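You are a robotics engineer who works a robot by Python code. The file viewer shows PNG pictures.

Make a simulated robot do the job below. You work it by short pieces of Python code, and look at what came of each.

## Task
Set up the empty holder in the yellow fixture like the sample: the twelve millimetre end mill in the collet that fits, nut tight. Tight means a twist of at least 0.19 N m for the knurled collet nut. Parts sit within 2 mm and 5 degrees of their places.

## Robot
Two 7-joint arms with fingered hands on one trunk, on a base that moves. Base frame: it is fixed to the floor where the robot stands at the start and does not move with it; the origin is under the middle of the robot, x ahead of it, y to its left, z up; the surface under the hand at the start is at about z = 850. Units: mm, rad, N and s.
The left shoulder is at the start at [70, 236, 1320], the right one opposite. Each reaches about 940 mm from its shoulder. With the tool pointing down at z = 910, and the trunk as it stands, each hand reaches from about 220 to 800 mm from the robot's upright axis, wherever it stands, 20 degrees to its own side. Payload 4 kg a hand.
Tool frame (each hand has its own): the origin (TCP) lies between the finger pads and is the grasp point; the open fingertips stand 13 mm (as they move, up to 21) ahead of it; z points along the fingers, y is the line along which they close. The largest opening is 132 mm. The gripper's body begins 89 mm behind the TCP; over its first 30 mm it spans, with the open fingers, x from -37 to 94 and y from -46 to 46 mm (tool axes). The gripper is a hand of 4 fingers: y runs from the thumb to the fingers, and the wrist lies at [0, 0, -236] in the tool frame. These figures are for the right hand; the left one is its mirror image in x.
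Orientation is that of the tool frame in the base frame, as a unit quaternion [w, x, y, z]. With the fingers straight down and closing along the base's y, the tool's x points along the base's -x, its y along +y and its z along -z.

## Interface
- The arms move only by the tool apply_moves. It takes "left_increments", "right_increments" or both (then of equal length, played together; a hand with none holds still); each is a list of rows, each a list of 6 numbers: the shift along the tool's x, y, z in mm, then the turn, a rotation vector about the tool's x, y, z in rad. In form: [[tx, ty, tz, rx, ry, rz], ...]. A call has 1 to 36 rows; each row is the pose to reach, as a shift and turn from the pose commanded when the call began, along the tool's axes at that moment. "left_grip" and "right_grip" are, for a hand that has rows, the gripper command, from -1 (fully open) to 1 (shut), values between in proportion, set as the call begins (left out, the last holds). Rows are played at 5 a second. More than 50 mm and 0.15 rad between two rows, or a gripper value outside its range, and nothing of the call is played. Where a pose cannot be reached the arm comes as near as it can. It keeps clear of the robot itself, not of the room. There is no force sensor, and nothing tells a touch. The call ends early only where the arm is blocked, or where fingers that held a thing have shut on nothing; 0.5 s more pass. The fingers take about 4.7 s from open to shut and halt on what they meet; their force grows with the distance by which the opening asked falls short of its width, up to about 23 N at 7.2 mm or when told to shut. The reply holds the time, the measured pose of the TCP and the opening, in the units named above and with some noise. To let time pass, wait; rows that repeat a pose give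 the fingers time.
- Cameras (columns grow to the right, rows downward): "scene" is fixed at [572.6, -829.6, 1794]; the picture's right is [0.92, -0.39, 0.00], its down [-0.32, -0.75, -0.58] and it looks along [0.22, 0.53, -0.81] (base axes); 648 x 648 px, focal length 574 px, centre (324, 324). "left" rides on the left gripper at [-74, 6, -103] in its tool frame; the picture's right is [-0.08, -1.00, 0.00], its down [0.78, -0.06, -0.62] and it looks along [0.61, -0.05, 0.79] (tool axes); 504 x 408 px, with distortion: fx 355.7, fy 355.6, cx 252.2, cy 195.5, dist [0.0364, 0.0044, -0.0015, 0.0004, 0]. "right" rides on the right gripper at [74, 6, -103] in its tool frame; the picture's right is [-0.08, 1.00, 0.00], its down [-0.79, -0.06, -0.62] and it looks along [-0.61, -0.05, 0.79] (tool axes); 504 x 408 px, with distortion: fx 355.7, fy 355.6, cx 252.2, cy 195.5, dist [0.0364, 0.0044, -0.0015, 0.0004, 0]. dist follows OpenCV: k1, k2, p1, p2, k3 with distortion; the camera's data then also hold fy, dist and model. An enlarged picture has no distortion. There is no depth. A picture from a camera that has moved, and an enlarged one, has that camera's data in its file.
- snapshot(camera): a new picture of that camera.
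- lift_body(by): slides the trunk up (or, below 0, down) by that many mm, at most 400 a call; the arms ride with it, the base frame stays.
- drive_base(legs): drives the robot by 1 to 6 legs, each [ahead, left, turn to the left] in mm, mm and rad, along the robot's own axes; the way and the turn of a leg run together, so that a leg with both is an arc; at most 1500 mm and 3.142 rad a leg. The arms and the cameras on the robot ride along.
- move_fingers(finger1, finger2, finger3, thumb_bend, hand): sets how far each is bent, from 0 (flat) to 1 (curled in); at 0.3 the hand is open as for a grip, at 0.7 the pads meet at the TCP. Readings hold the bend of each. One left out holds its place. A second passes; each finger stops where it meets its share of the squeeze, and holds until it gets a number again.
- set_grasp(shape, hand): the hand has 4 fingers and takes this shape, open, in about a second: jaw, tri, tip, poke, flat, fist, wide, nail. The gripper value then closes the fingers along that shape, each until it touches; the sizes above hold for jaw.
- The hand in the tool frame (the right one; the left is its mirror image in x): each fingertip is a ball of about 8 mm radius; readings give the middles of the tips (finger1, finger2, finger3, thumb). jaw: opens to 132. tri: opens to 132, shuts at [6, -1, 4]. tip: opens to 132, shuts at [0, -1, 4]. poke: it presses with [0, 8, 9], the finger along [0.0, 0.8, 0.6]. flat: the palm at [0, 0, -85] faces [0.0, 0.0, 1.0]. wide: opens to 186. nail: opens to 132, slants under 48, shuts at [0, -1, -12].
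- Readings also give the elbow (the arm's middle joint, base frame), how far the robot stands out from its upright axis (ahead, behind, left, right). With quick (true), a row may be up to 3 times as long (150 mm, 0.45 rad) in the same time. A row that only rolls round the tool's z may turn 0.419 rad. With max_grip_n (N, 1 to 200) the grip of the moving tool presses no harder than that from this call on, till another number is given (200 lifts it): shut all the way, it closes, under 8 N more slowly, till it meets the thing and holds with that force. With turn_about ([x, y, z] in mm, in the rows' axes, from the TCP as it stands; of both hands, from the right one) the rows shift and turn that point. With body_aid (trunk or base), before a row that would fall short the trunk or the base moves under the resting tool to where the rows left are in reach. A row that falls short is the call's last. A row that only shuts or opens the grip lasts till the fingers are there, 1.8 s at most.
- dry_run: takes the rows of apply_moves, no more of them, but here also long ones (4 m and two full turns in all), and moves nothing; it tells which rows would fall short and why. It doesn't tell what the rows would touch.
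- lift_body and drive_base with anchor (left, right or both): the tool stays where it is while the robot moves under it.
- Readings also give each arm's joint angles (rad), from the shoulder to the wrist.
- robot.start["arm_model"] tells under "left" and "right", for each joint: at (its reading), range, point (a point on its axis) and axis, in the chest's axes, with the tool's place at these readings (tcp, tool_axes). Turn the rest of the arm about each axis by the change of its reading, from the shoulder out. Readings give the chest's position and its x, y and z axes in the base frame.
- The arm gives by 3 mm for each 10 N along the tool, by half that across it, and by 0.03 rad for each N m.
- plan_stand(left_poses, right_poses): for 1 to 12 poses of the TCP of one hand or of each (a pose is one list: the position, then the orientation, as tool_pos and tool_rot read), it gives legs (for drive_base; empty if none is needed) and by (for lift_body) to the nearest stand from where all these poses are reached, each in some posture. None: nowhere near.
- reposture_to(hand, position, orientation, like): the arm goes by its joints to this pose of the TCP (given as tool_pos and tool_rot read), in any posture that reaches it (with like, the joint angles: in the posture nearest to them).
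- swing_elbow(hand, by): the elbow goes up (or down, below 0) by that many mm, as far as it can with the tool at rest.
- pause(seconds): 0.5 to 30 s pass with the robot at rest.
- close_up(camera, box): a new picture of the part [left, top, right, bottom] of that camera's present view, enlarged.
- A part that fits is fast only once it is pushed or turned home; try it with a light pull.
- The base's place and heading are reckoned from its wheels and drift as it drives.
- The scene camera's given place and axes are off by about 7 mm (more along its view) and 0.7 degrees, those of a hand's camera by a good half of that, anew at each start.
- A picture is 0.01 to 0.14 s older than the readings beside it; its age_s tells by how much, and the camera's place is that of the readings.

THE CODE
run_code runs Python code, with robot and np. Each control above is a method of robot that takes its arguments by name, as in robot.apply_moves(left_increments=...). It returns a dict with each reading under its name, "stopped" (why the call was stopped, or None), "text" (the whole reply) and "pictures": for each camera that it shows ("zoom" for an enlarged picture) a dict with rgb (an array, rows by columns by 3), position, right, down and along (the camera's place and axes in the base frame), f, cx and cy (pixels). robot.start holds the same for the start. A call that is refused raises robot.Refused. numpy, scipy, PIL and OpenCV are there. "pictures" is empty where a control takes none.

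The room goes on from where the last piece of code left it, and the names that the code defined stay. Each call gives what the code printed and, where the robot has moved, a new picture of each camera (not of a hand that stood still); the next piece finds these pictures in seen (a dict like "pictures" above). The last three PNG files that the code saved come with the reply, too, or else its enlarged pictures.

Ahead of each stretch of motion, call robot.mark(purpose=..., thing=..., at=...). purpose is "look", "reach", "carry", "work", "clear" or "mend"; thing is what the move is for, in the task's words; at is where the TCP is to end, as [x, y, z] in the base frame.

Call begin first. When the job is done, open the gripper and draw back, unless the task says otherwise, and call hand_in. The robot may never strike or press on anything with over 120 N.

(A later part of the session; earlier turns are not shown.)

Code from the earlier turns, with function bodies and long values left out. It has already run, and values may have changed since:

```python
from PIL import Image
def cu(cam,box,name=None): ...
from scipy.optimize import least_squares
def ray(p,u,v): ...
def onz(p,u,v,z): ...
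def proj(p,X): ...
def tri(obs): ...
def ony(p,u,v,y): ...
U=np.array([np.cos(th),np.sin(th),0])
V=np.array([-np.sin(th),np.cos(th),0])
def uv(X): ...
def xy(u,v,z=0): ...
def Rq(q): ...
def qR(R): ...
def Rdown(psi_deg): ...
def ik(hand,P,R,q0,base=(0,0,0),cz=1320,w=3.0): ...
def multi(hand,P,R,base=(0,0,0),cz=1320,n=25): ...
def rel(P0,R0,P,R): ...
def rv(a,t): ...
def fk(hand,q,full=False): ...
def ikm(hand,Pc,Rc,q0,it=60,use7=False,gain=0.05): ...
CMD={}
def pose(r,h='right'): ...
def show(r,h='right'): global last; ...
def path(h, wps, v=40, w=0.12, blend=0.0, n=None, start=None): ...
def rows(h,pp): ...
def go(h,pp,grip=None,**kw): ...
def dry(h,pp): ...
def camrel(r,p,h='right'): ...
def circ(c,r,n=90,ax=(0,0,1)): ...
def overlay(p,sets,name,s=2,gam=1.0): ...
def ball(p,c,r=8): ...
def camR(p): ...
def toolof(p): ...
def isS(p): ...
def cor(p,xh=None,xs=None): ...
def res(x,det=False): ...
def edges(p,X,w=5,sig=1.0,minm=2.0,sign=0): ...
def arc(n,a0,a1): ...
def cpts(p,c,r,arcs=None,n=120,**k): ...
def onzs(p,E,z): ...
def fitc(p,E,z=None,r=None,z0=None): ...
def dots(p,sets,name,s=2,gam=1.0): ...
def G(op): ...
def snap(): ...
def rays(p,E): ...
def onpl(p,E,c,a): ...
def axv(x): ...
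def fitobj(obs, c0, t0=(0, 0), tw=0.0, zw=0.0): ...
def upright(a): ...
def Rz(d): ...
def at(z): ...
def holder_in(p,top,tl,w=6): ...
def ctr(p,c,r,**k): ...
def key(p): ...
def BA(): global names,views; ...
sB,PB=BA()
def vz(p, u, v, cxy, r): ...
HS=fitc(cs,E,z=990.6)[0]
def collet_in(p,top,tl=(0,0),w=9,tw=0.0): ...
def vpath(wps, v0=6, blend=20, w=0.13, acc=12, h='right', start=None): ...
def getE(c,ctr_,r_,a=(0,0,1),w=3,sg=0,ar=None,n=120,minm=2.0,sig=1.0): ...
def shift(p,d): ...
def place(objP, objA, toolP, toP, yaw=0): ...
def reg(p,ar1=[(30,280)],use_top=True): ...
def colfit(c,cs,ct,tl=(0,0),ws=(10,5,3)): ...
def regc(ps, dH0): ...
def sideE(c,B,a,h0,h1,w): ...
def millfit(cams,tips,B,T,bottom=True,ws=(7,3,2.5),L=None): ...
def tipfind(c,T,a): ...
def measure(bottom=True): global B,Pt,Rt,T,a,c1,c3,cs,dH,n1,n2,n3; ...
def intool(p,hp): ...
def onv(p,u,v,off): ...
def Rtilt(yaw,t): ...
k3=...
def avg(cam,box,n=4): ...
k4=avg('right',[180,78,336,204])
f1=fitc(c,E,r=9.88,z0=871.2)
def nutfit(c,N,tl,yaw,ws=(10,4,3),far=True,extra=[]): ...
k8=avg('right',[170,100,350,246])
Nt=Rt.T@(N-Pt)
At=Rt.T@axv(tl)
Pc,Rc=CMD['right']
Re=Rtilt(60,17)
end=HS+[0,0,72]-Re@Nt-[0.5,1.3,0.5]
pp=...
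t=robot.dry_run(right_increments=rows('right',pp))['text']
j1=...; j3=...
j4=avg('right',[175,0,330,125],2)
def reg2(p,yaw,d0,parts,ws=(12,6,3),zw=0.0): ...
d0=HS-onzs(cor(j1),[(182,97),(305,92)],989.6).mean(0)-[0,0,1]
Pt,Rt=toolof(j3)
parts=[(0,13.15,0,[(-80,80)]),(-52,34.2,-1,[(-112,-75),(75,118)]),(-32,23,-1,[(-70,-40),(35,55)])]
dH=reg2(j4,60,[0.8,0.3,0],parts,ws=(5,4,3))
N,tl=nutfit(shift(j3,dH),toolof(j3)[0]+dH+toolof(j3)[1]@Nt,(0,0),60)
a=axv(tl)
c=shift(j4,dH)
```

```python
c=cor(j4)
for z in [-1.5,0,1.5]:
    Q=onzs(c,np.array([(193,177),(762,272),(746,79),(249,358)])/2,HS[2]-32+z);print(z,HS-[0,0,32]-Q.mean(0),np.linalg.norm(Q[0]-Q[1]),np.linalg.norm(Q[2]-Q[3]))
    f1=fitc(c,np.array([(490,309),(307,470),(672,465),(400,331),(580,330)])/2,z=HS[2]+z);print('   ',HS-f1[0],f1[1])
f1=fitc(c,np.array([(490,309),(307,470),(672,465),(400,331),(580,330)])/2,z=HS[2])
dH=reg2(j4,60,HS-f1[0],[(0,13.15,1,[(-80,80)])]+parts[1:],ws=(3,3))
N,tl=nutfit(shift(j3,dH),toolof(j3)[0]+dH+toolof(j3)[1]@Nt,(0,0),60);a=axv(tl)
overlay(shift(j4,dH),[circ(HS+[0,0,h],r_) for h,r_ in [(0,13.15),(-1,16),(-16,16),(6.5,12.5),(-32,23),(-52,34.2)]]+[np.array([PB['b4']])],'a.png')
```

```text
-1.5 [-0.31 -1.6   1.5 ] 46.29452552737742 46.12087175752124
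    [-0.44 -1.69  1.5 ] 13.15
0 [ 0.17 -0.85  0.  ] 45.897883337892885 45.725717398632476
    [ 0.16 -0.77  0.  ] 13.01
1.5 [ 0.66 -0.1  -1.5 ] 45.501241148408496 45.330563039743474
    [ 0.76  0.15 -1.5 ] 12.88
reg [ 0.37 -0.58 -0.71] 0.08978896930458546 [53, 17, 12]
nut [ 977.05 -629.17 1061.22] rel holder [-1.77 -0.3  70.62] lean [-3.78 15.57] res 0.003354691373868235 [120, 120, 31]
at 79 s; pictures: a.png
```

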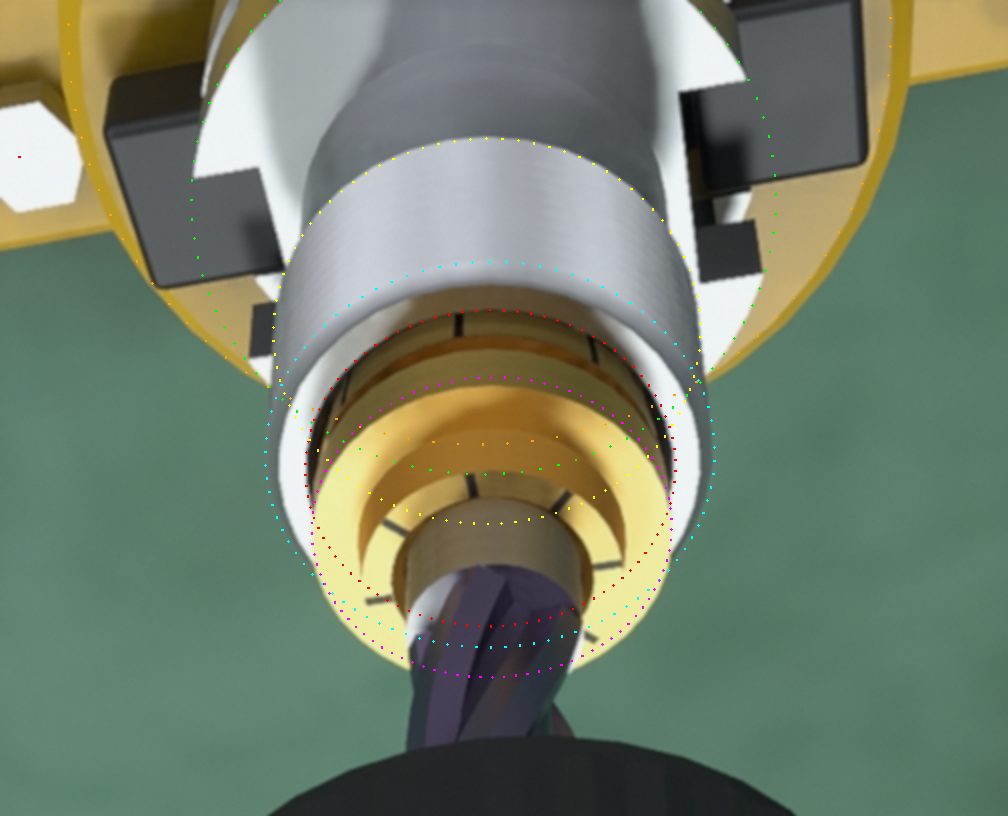

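```python
Pt,Rt=toolof(j3);Nt=Rt.T@(N-dH-Pt);At=Rt.T@a
dH=np.array([0.2,-0.8,0]);N=Pt+dH+Rt@Nt
A1=place(N,a,Pt+dH,HS+[0,0.2,56]);A2=place(N,a,Pt+dH,HS+[0,0,23.5])
r=go('right',vpath([(*A1,9),(*A2,9)],blend=4,acc=5));snap()
j1=avg('right',[115,15,395,242],2);j3=avg('right',[170,100,350,246]);j2=cu('scene',[480,395,588,503],'c.png')
Pt,Rt=toolof(j3)
partsF=[(-52,34.2,0,[(-55,50)]),(-32,23,0,[(-60,50)]),(-16,16,0,[(-60,60)])]
dH=reg2(j1,60,dH,partsF,ws=(4,3,2.5))
N,tl=nutfit(shift(j3,dH),Pt+dH+Rt@Nt,(0,0),60,ws=(4,3),far=False);a=axv(tl);print(Rt.T@(N-dH-Pt))
overlay(shift(j1,dH),[circ(HS+[0,0,h],r_) for h,r_ in [(42.8,3),(-16,16),(-32,23),(-52,34.2)]],'a.png')
overlay(shift(j3,dH),[circ(N+h*a,r_,90,a) for h,r_ in [(0,9.88),(0,18.45),(-20,20.35)]],'b.png',gam=0.6)
```

```text
t 80.4 stopped None | pos [ 978.7 -628.3 1009.8] yaw 60.07 z axis [ 144.87  266.59 -952.86] open 35.6
  q [1.641, 0.88, -2.168, 1.042, -0.874, 0.524, -0.731] elbow [656.0, -660.4, 1417.2] chest [348.3, -176.5, 1419.7] base [346.6, -180.3, 0.0]
  tips [[23.1, 77.9, 4.3], [0.0, 25.1, 5.0], [-22.7, 84.5, 2.5], [0.4, -28.6, 3.7]] bend [0.26, 0.6, 0.19, 0.59]
  meas-cmd [0.64 2.13 1.59] [-2.06 -3.37  3.44]
  by camera: pos [ 978.43 -628.86 1007.82] yaw 59.97 z axis [142.8  265.93] cam-cmd [ 0.38  1.57 -0.4 ] mount [  75.21    6.12 -101.03]
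reg [-1.2  -1.24  1.95] 0.05044632501102342 [1, 37, 41]
nut [ 979.16 -628.85 1015.48] rel holder [ 0.33  0.02 24.88] lean [-5.45 -3.68] res 0.03400795673881163 [77, 93, 31]
[-3.68 -0.99 -4.84]
at 80 s; pictures: scene, right, c.png, a.png, b.png
```

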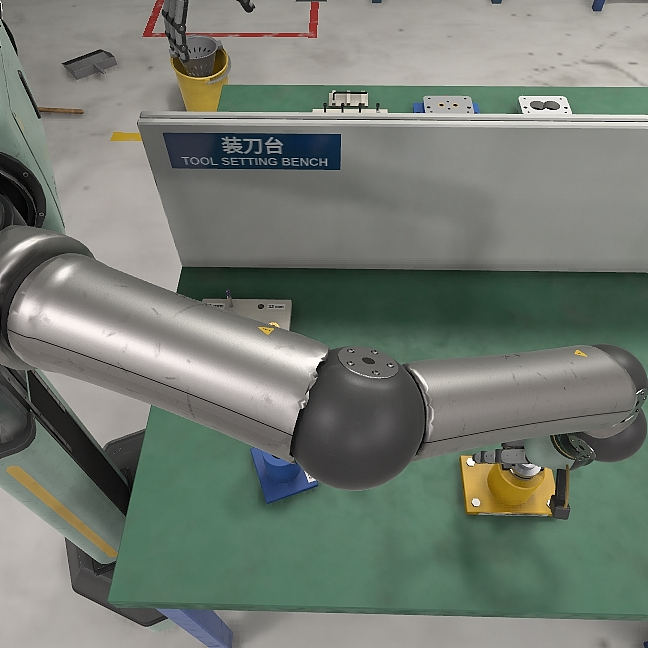

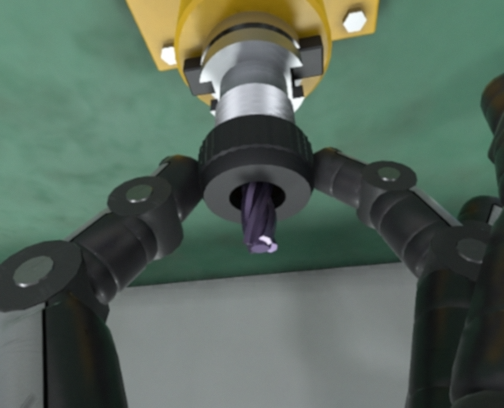

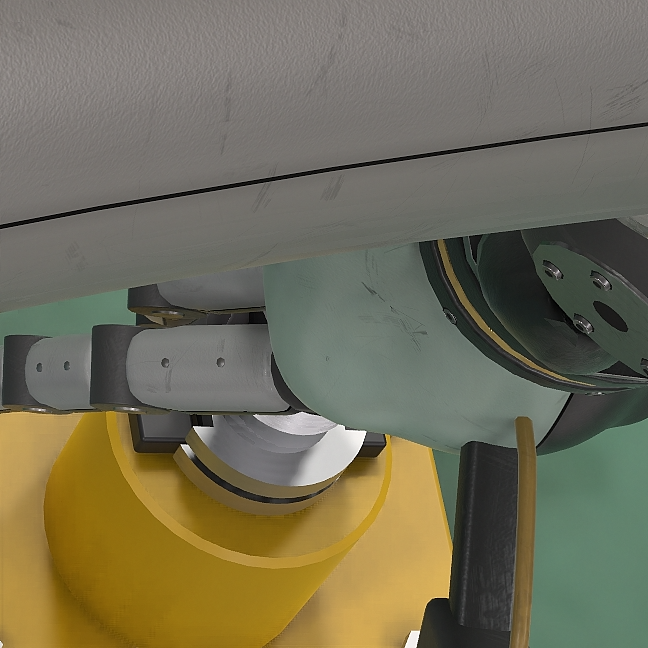

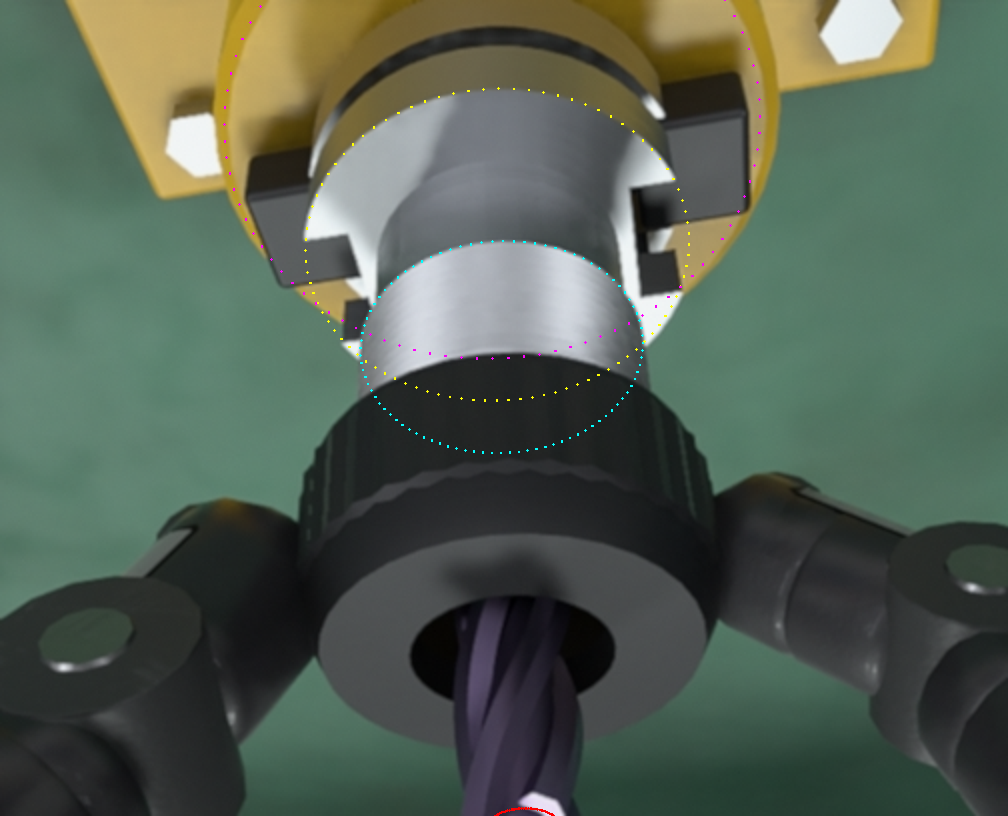

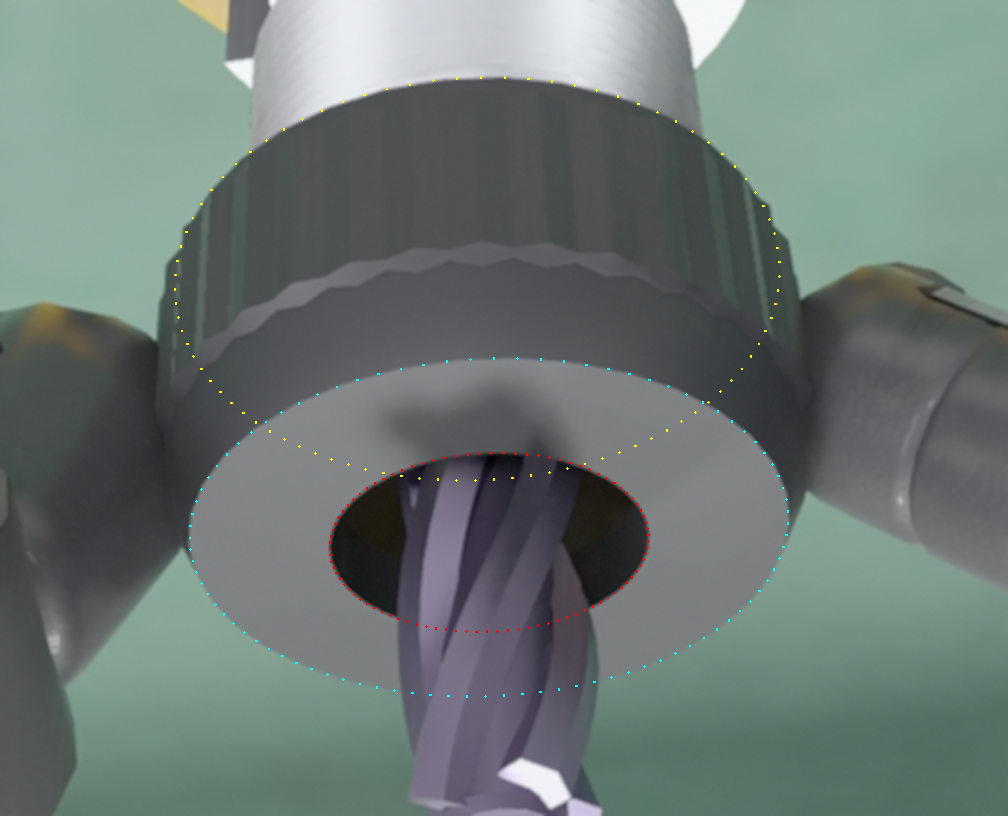

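```python
up=np.array([0,0,1.])
cs=cor(k3);t_=tipfind(cs,onz(cs,362,254,HS[2]+42.8),up);TIP=onz(cs,t_[1],t_[2],HS[2]+42.8);print('tip',TIP-HS)
j5=avg('right',[215,205,310,282],2);j6=avg('right',[160,0,350,154],2)
c=shift(j6,dH)
partsF=[(-52,34.2,-1,[(-112,-70),(70,118)]),(-32,23,-1,[(-60,50)])]
d1=reg2(j6,60,dH,partsF,ws=(4,3,2.5))
Q=onzs(cor(j1),np.array([(305,241),(681,290),(675,181),(343,342)])/2,HS[2]-32);print(HS-[0,0,32]-Q.mean(0),np.linalg.norm(Q[0]-Q[1]),np.linalg.norm(Q[2]-Q[3]))
overlay(shift(j5,d1),[circ(TIP,2.85,40)],'a.png')
print(N-dH+d1-HS)
```

```text
tip [ 0.33  0.58 42.8 ]
reg [-0.25  0.3  -0.98] 0.03264646960074913 [21, 32]
[-0.5  -0.19  0.  ] 45.5490920684774 45.48341366170662
[ 1.28  1.56 21.95]
at 80 s; pictures: a.png
```

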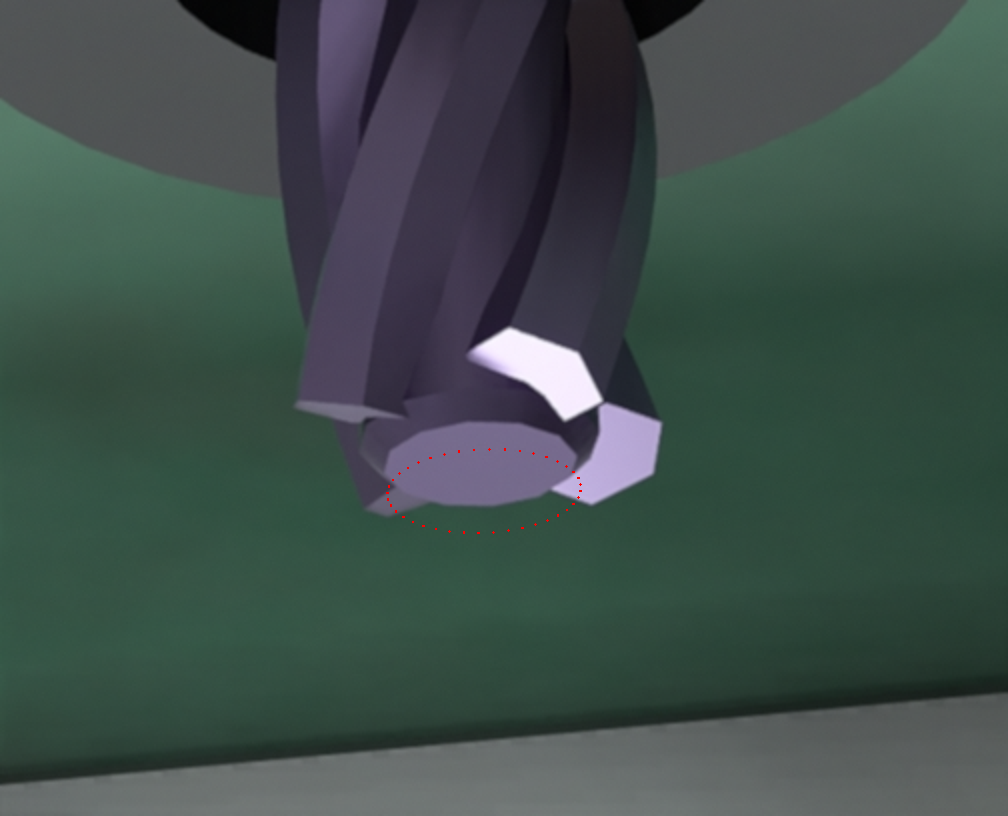

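```python
def reg3(p,pt,yaw,d0,ws=(5,3,2.5)):
    d=np.array(d0,float);near=180+yaw
    def free(a0,a1):
        return [(t,t) for t in np.arange(0,360,3) if (t-near-a0)%360<=a1-a0 and abs(((t+23.5)+90)%180-90)>25]
    for w in ws:
        c=shift(p,d);obs=[]
        for h,r_,ar in [(-52,34.2,[(near-112,near+112)]),(-32,23,free(-110,110))]:
            cen=HS+[0,0,h];E=getE(c,cen,r_,w=w if r_==23 else min(w,3.5),ar=ar)
            if len(E): obs.append((E,cen,r_))
        Et=getE(shift(pt,d),TIP,2.85,w=w*3,n=40)
        def f(x): return np.r_[np.concatenate([np.linalg.norm(onzs(shift(p,x),E,cen[2])-cen,axis=1)-r_ for E,cen,r_ in obs]),0.6*(np.linalg.norm(onzs(shift(pt,x),Et,TIP[2])-TIP,axis=1)-2.85)]
        s=least_squares(f,d,loss='cauchy',f_scale=0.15);d=s.x
    print('reg',d,np.median(np.abs(s.fun)),[len(o[0]) for o in obs],len(Et));return d
dH0=dH;dH=reg3(j6,j5,60,[-0.6,-0.3,0.3]);N=N-dH0+dH;print(N-HS)
Pc,Rc=CMD['right'];d=np.r_[(HS-N)[:2]*0.9,0]
r=go('right',vpath([(Pc+d+[0,0,-1.5],Rc,2.2),(Pc+d+[0,0,-8],Rc,2.5)],blend=0,acc=3));snap()
def nutmeas(yaw,N0=None,ws=(9,4,3)):
    global j6,j3,dH,N,tl,a,Pt,Rt
    j6=avg('right',[135,0,375,194],2);j3=avg('right',[145,105,375,291],3);Pt,Rt=toolof(j3)
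    dH=reg3(j6,j3,yaw,dH)
    N,tl=nutfit(shift(j3,dH),Pt+dH+Rt@Nt if N0 is None else N0,(0,0),yaw,ws=ws,far=False);a=axv(tl);print('in tool',Rt.T@(N-dH-Pt))
    M=[circ(N+h*a,r_,90,a) for h,r_ in [(0,9.88),(0,18.45),(-20,20.35)]]+[circ(TIP,2.85,30),circ(HS-[0,0,32],23),circ(HS-[0,0,52],34.2)]
    overlay(shift(j6,dH),M,'a.png');overlay(shift(j3,dH),M,'b.png',gam=0.6)
nutmeas(60)
```

```text
reg [-0.59 -0.34  0.22] 0.0593986828797194 [41, 43] 40
[ 0.94  0.92 23.15]
t 81.4 stopped None | pos [ 976.7 -629.8 1001.8] yaw 60.07 z axis [ 144.87  266.59 -952.86] open 35.5
  q [1.623, 0.876, -2.166, 1.031, -0.86, 0.525, -0.733] elbow [657.5, -663.9, 1412.8] chest [348.1, -176.6, 1419.7] base [346.6, -180.3, 0.0]
  tips [[23.1, 77.9, 4.3], [0.0, 25.1, 5.0], [-22.7, 84.5, 2.5], [0.4, -28.6, 3.7]] bend [0.26, 0.6, 0.19, 0.59]
  meas-cmd [-0.51  1.46  1.59] [-2.06 -3.37  3.44]
  by camera: pos [ 978.52 -629.29 1001.99] yaw 59.98 z axis [145.94 265.86] cam-cmd [1.31 1.97 1.78] mount [  72.84    5.12 -102.38]
reg [-1.75 -1.41 -0.16] 0.09115485702398196 [61, 43] 40
nut [ 978.61 -629.47 1007.82] rel holder [-0.22 -0.61 17.22] lean [-4.38 -5.74] res 0.04177978665441273 [77, 93, 31]
in tool [-3.71 -0.94 -5.12]
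at 81 s; pictures: scene, right, a.png, b.png
```

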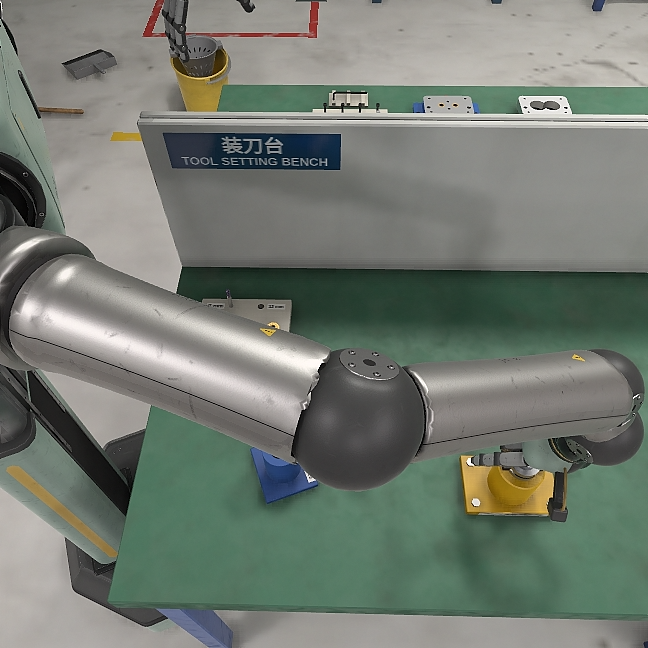

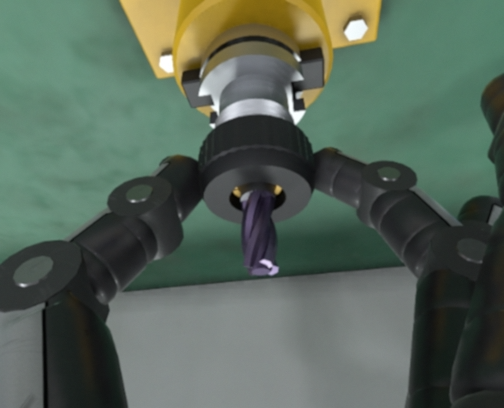

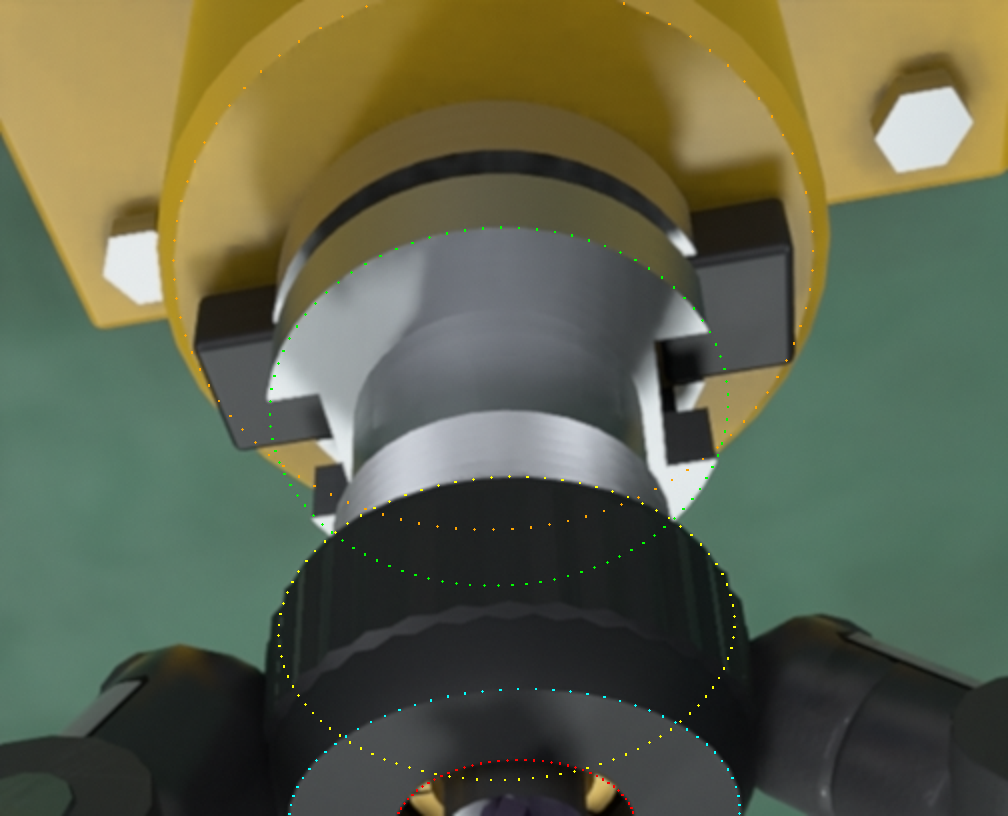

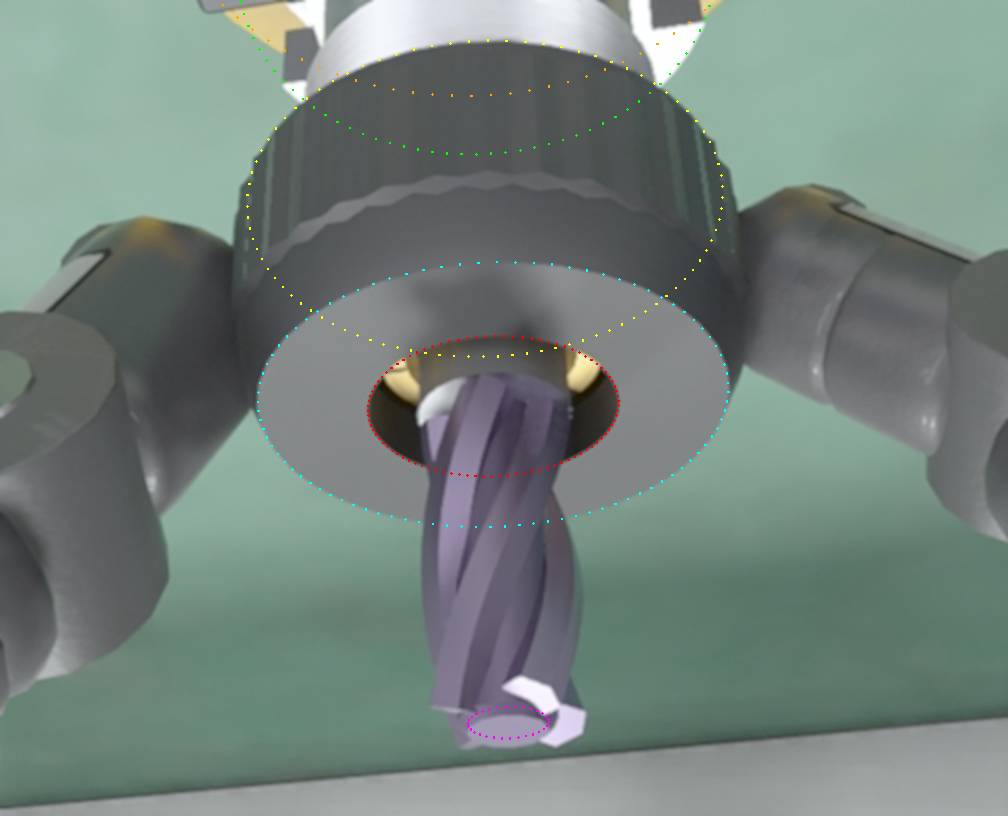

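```python
def ease(n):
    sp=np.ones(n)
    for i,f in enumerate([0.4,0.75]):
        if i<n: sp[i]=min(sp[i],f);sp[-1-i]=min(sp[-1-i],f)
    return np.cumsum(sp)/sp.sum()
def turn(deg,cen,dP,n):
    Pc,Rc=CMD['right'];return [(cen+Rz(deg*s)@(Pc-cen)+np.array(dP)*s,Rz(deg*s)@Rc) for s in ease(n)]
Pc,Rc=CMD['right'];cen=Pc+Rc@(Rt.T@(N-dH-Pt));print(cen-HS)
pp=turn(-135,cen,[-1.0,-0.5,-0.5],19)
t=robot.dry_run(right_increments=rows('right',pp))['text'];print(t)
if t.startswith('every'):
    robot.mark(purpose='work',thing='knurled collet nut',at=list(pp[-1][0]))
    r=go('right',pp);snap();j2=cu('scene',[480,395,588,503],'c.png')
    dH=np.array([0,-0.5,0]);nutmeas(-75)
```

```text
[ 0.25 -1.19 15.6 ]
every row is in reach
right fingertips at the last pose, as now bent (base frame): [[1049.0, -587.0, 991.0], [1003.0, -622.0, 996.0], [1066.0, -627.0, 1007.0], [952.0, -635.0, 997.0]]
t 85.6 stopped None | pos [ 978.8 -624.2 1001.1] yaw -75.22 z axis [  90.55 -293.93 -951.53] open 35.3
  q [1.435, 0.74, -1.721, 1.1, -1.328, -0.293, 1.686] elbow [686.8, -622.9, 1375.7] chest [349.5, -176.2, 1419.3] base [346.6, -180.3, 0.0]
  tips [[23.1, 77.9, 4.3], [0.0, 25.1, 5.0], [-23.1, 89.2, -0.7], [0.4, -28.6, 3.7]] bend [0.26, 0.6, 0.15, 0.59]
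  meas-cmd [0.27 4.18 1.39] [-3.73 -1.95 -0.13]
  by camera: pos [ 977.53 -625.47 1000.74] yaw -75.17 z axis [  92.93 -290.82] cam-cmd [-1.    2.91  1.02] mount [  73.2     4.27 -102.2 ]
reg [ 1.71 -1.09 -0.07] 0.08557541330221063 [60, 54] 40
nut [ 978.67 -628.83 1006.36] rel holder [-0.16  0.04 15.76] lean [-2.69  2.38] res 0.04294923930427785 [77, 93, 31]
in tool [-3.69 -1.06 -4.82]
at 86 s; pictures: scene, right, c.png, a.png, b.png
```

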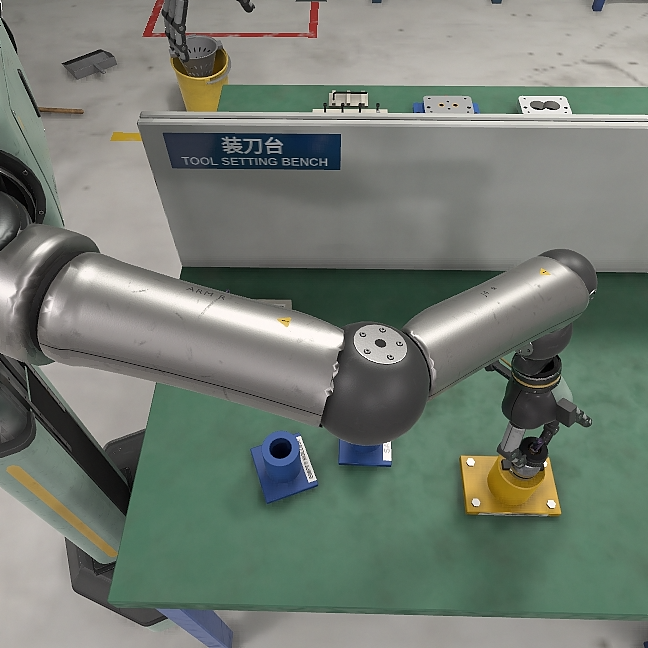

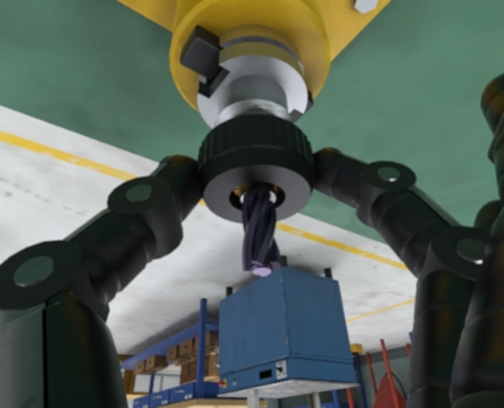

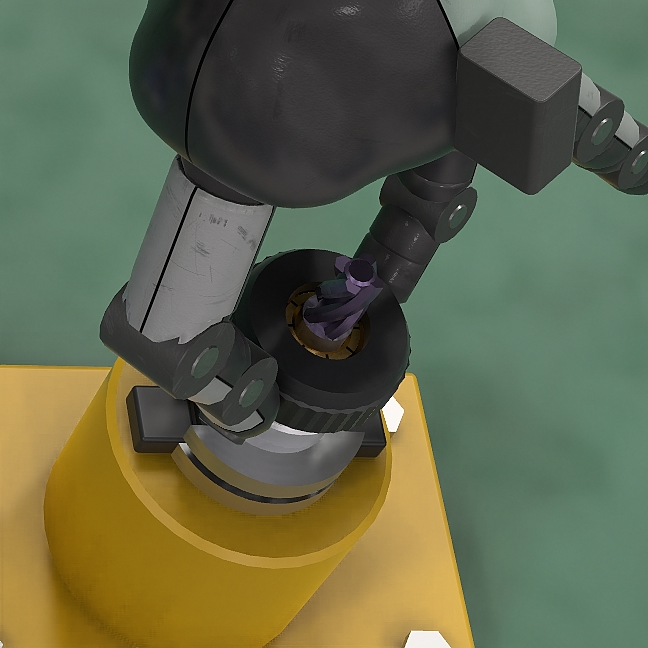

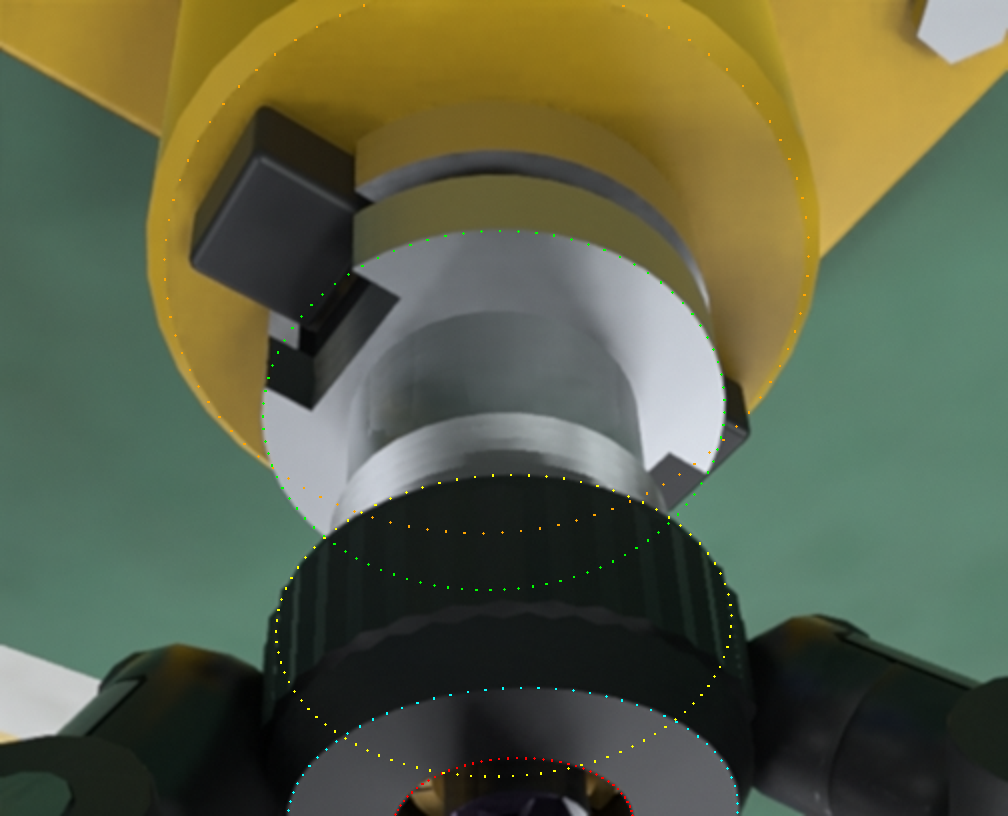

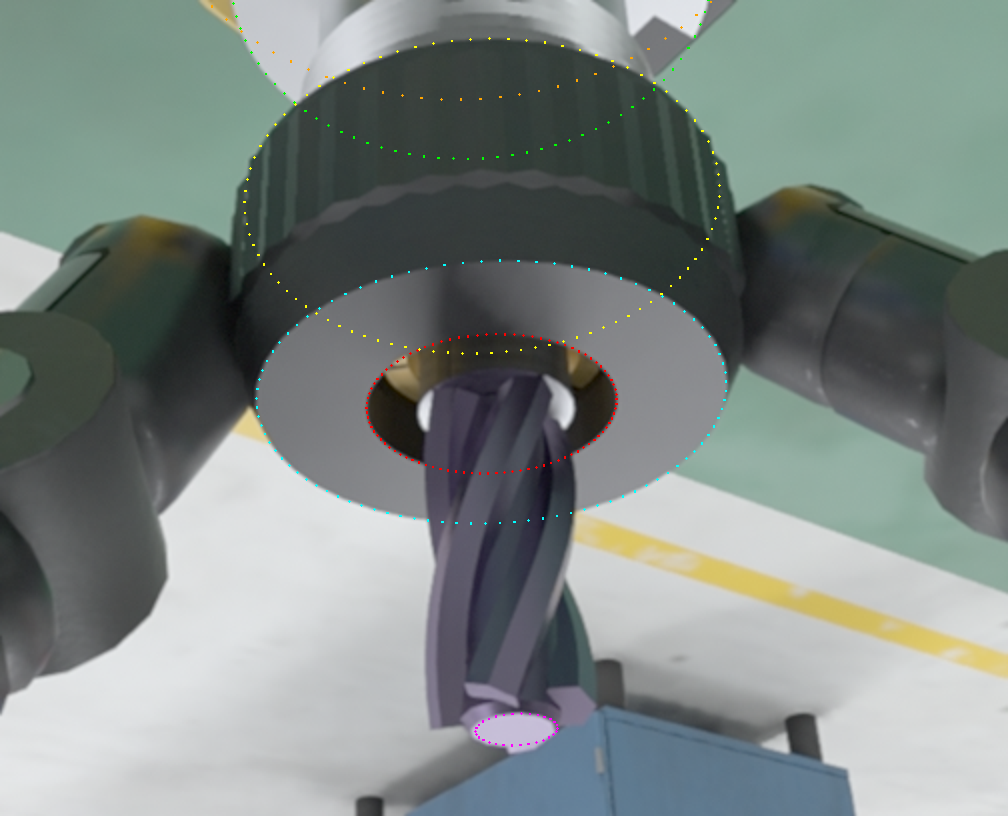

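```python
BI=np.array([0.5,1.5,1.0])
def gp(yaw,top): R=Rdown(yaw);return (HS+[0,0,top-11.5+4]-R@[0,-1.1,0]-BI,R)
def rows(h,pp):
    out=[];prev=np.zeros(3)
    for P,R in pp:
        x=np.array(rel(*CMD[h],P,R));n=np.linalg.norm(x[3:])
        if n>1e-6:
            alt=x[3:]*(n-2*np.pi)/n
            if np.linalg.norm(alt-prev)<np.linalg.norm(x[3:]-prev): x[3:]=alt
        prev=x[3:];out.append(list(map(float,x)))
    return out
def roll(y0,y1,t0,t1,step=0.40):
    n=int(np.ceil(abs(np.radians(y1-y0))/step+1.7));return [gp(y0+(y1-y0)*s,t0+(t1-t0)*s) for s in ease(n)]
robot.mark(purpose='reach',thing='knurled collet nut',at=list(gp(170,15.8)[0]))
r=go('right',[CMD['right']],grip=G(52))
pp=path('right',[gp(-62,15.8)],n=4)+roll(-62,170,15.8,15.8)
print(np.array(rows('right',pp)))
t=robot.dry_run(right_increments=rows('right',pp))['text'];print(t)
if t.startswith('every') and r['right_opening']>47:
    try:
        r=go('right',pp);snap();dH=np.array([0.5,-0.5,0]);nutmeas(170,HS+[0,0,15.8])
    except robot.Refused as e: print('refused',e)
```

```text
t 87.1 stopped None | pos [ 979.2 -625.9 1001.2] yaw -75.24 z axis [  91.77 -292.42 -951.88] open 51.8
  q [1.436, 0.74, -1.721, 1.101, -1.328, -0.293, 1.684] elbow [689.5, -623.1, 1379.7] chest [349.2, -176.4, 1419.3] base [346.5, -180.3, 0.0]
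  tips [[23.5, 100.8, -10.9], [-0.5, 33.4, 5.6], [-23.2, 96.2, -6.3], [-0.1, -35.5, 3.3]] bend [0.02, 0.54, 0.07, 0.54]
  meas-cmd [0.67 2.48 1.49] [-2.17 -3.15  0.12]
[[-0.16  0.05  0.36 -0.    0.05 -0.04]
 [-0.5   0.17  1.11 -0.01  0.15 -0.11]
 [-0.83  0.28  1.87 -0.02  0.26 -0.19]
 [-0.99  0.34  2.22 -0.02  0.31 -0.23]
 [-0.83  0.28  2.17 -0.05  0.31 -0.38]
 [-0.57  0.12  2.08 -0.09  0.3  -0.68]
 [-0.31 -0.21  2.   -0.16  0.28 -1.06]
 [-0.19 -0.62  1.95 -0.22  0.26 -1.45]
 [-0.23 -1.05  1.96 -0.28  0.22 -1.84]
 [-0.42 -1.43  2.02 -0.34  0.18 -2.23]
 [-0.73 -1.7   2.12 -0.4   0.12 -2.62]
 [-1.12 -1.83  2.24 -0.47  0.04 -3.  ]
 [-1.53 -1.79  2.37 -0.53 -0.06 -3.39]
 [-1.89 -1.59  2.49 -0.59 -0.19 -3.77]
 [-2.1  -1.35  2.56 -0.64 -0.31 -4.05]
 [-2.18 -1.2   2.58 -0.67 -0.39 -4.19]]
every row is in reach
right fingertips at the last pose, as now bent (base frame): [[983.0, -733.0, 1010.0], [972.0, -663.0, 994.0], [939.0, -720.0, 1006.0], [984.0, -595.0, 996.0]]
t 90.7 stopped None | pos [ 978.7 -629.3  997.9] yaw 170.13 z axis [  -3.99    0.34 -999.99] open 51.8
  q [1.656, 0.651, -2.306, 0.929, -1.031, 0.447, -2.59] elbow [704.3, -602.6, 1423.2] chest [349.1, -175.3, 1419.3] base [346.6, -180.3, 0.0]
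  tips [[22.2, 102.9, -12.9], [-0.5, 33.4, 5.6], [-23.1, 100.7, -11.7], [-0.1, -35.5, 3.3]] bend [0.01, 0.54, 0.01, 0.54]
  meas-cmd [0.57 2.15 0.  ] [0.35 3.99 2.27]
  by camera: pos [ 978.1  -628.02  998.28] yaw 170.17 z axis [-0.48 -2.87] cam-cmd [-0.04  3.43  0.38] mount [  72.98    4.72 -103.29]
reg [-0.71 -1.23 -2.18] 0.1921100869683947 [57, 44] 37
nut [ 977.28 -627.39 1005.05] rel holder [-1.55  1.47 14.45] lean [4.4  1.71] res 0.03743177699053568 [77, 94, 30]
in tool [-0.43 -1.78 -8.95]
at 91 s; pictures: scene, right, a.png, b.png
```

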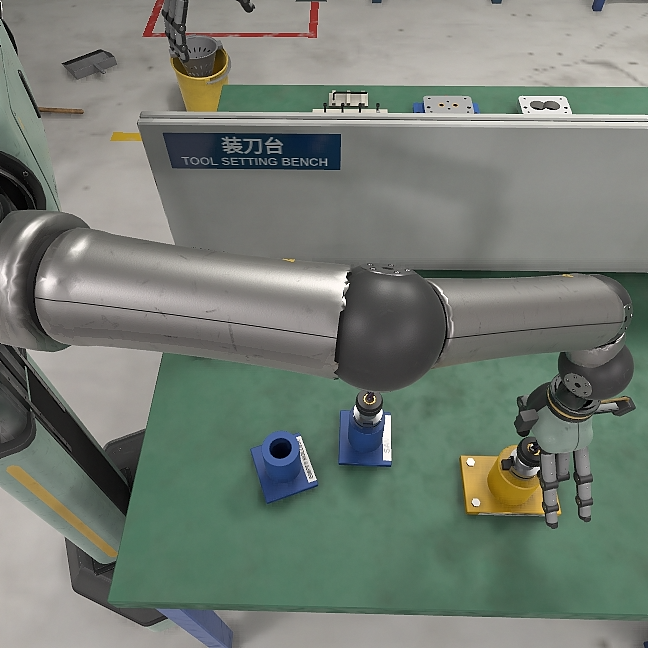

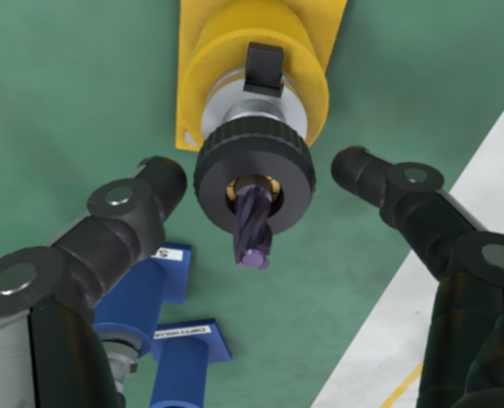

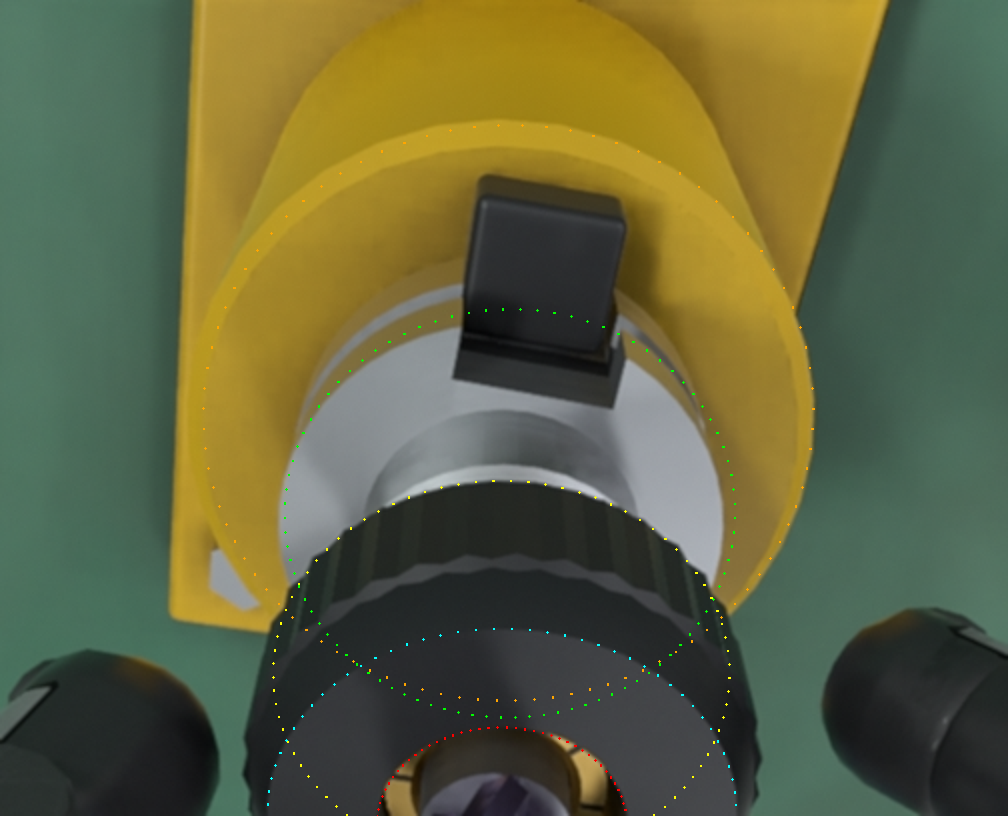

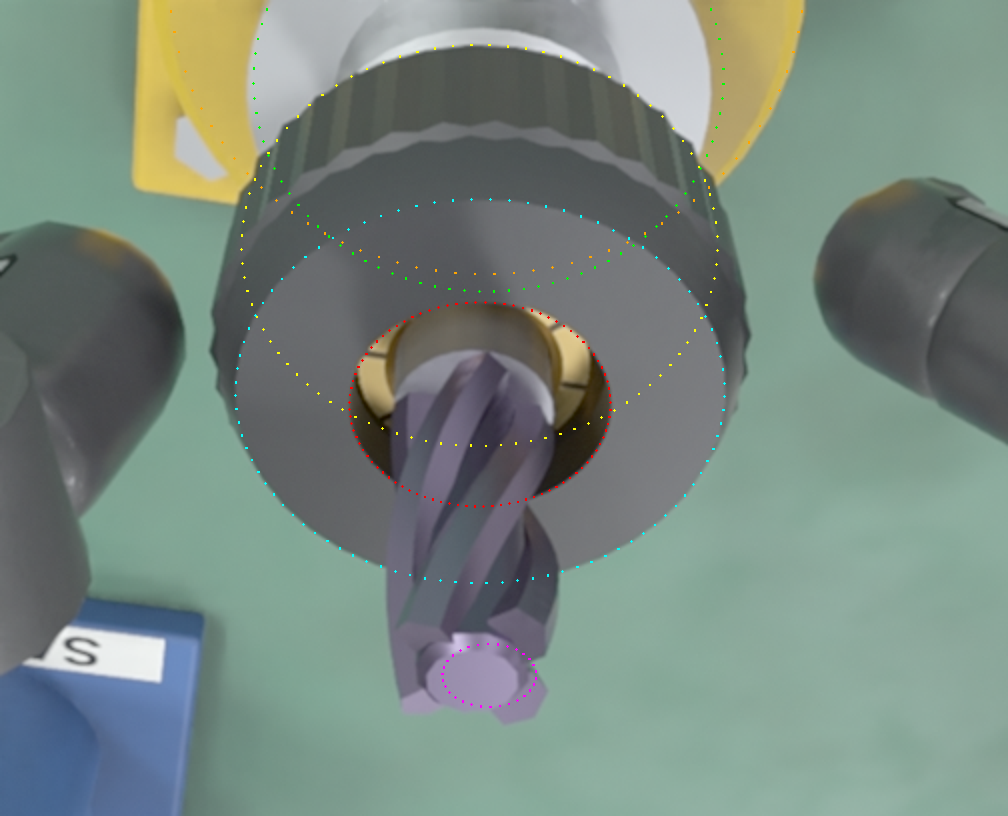

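```python
def nutmeas(yaw,top):
    global j6,j3,dH,N,tl,a,Pt,Rt
    j6=avg('right',[135,0,375,194],2);j3=avg('right',[145,105,375,291],3);Pt,Rt=toolof(j3)
    N,tl=nutfit(cor(j3),Pt+Rt@[0,-1.6,-8.5],(0,0),yaw,ws=(14,9,4,3),far=False);a=axv(tl);print('in tool',Rt.T@(N-Pt))
    dH=reg3(j6,j3,yaw,HS+[0,0,top]-N,ws=(4,3,2.5));N=N+dH;print('NUT rel holder',N-HS)
    M=[circ(N+h*a,r_,90,a) for h,r_ in [(0,9.88),(0,18.45),(-20,20.35)]]+[circ(TIP,2.85,30),circ(HS-[0,0,32],23),circ(HS-[0,0,52],34.2)]
    overlay(shift(j6,dH),M,'a.png');overlay(shift(j3,dH),M,'b.png',gam=0.6)
nutmeas(170,15.8)
BI=np.array([0.6,1.7,0.6])
robot.mark(purpose='work',thing='knurled collet nut',at=list(gp(-135,14.2)[0]))
r=go('right',[CMD['right']],grip=1,max_grip_n=18)
if 30<r['right_opening']<41:
    r=go('right',roll(170,-135,15.4,13.8));snap();nutmeas(-135,14.3);j2=cu('scene',[480,395,588,503],'c.png')
```

```text
nut [ 977.98 -626.17 1007.23] rel holder [-0.84  2.7  16.63] lean [3.94 1.25] res 0.03787913065539783 [77, 94, 30]
in tool [-0.43 -1.78 -8.96]
reg [ 1.47 -2.78 -0.36] 0.13818460091128237 [71, 57] 40
NUT rel holder [ 0.62 -0.08 16.27]
t 92.8 stopped None | pos [ 978.8 -629.1  997.8] yaw 169.79 z axis [   -1.99     0.18 -1000.  ] open 36.2
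  q [1.656, 0.651, -2.304, 0.93, -1.033, 0.445, -2.585] elbow [704.3, -602.6, 1423.2] chest [349.3, -175.5, 1419.3] base [346.6, -180.3, 0.0]
  tips [[22.8, 81.2, 2.7], [-0.4, 25.8, 4.3], [-22.8, 88.3, -0.8], [-0.1, -28.7, 3.0]] bend [0.24, 0.6, 0.16, 0.59]
  meas-cmd [ 0.67  2.35 -0.1 ] [ 0.17  1.99 -3.71]
t 96.6 stopped None | pos [ 979.5 -629.7  996.1] yaw -135.33 z axis [   -1.09    -2.61 -1000.  ] open 35.6
  q [1.443, 0.681, -1.74, 0.749, -1.326, 0.11, 2.452] elbow [704.0, -602.4, 1376.3] chest [348.9, -175.3, 1418.9] base [346.6, -180.3, 0.0]
  tips [[22.8, 77.3, 3.3], [-0.4, 25.8, 4.3], [-22.9, 78.1, 3.0], [0.2, -27.3, 2.6]] bend [0.27, 0.6, 0.27, 0.59]
  meas-cmd [ 0.5   1.65 -0.2 ] [-2.61  1.08 -5.82]
  by camera: pos [ 980.65 -627.07  996.5 ] yaw -135.23 z axis [ 0.96 -1.15] cam-cmd [1.65 4.27 0.2 ] mount [  76.62    4.97 -103.19]
nut [ 979.79 -626.58 1005.51] rel holder [ 0.96  2.29 14.91] lean [10.47 -8.44] res 0.0438267581795273 [77, 93, 31]
in tool [-0.27 -0.94 -9.01]
reg [-0.81 -2.96 -1.05] 0.14827536263714336 [59, 48] 39
NUT rel holder [ 0.15 -0.67 13.86]
at 97 s; pictures: scene, right, a.png, b.png, c.png
```

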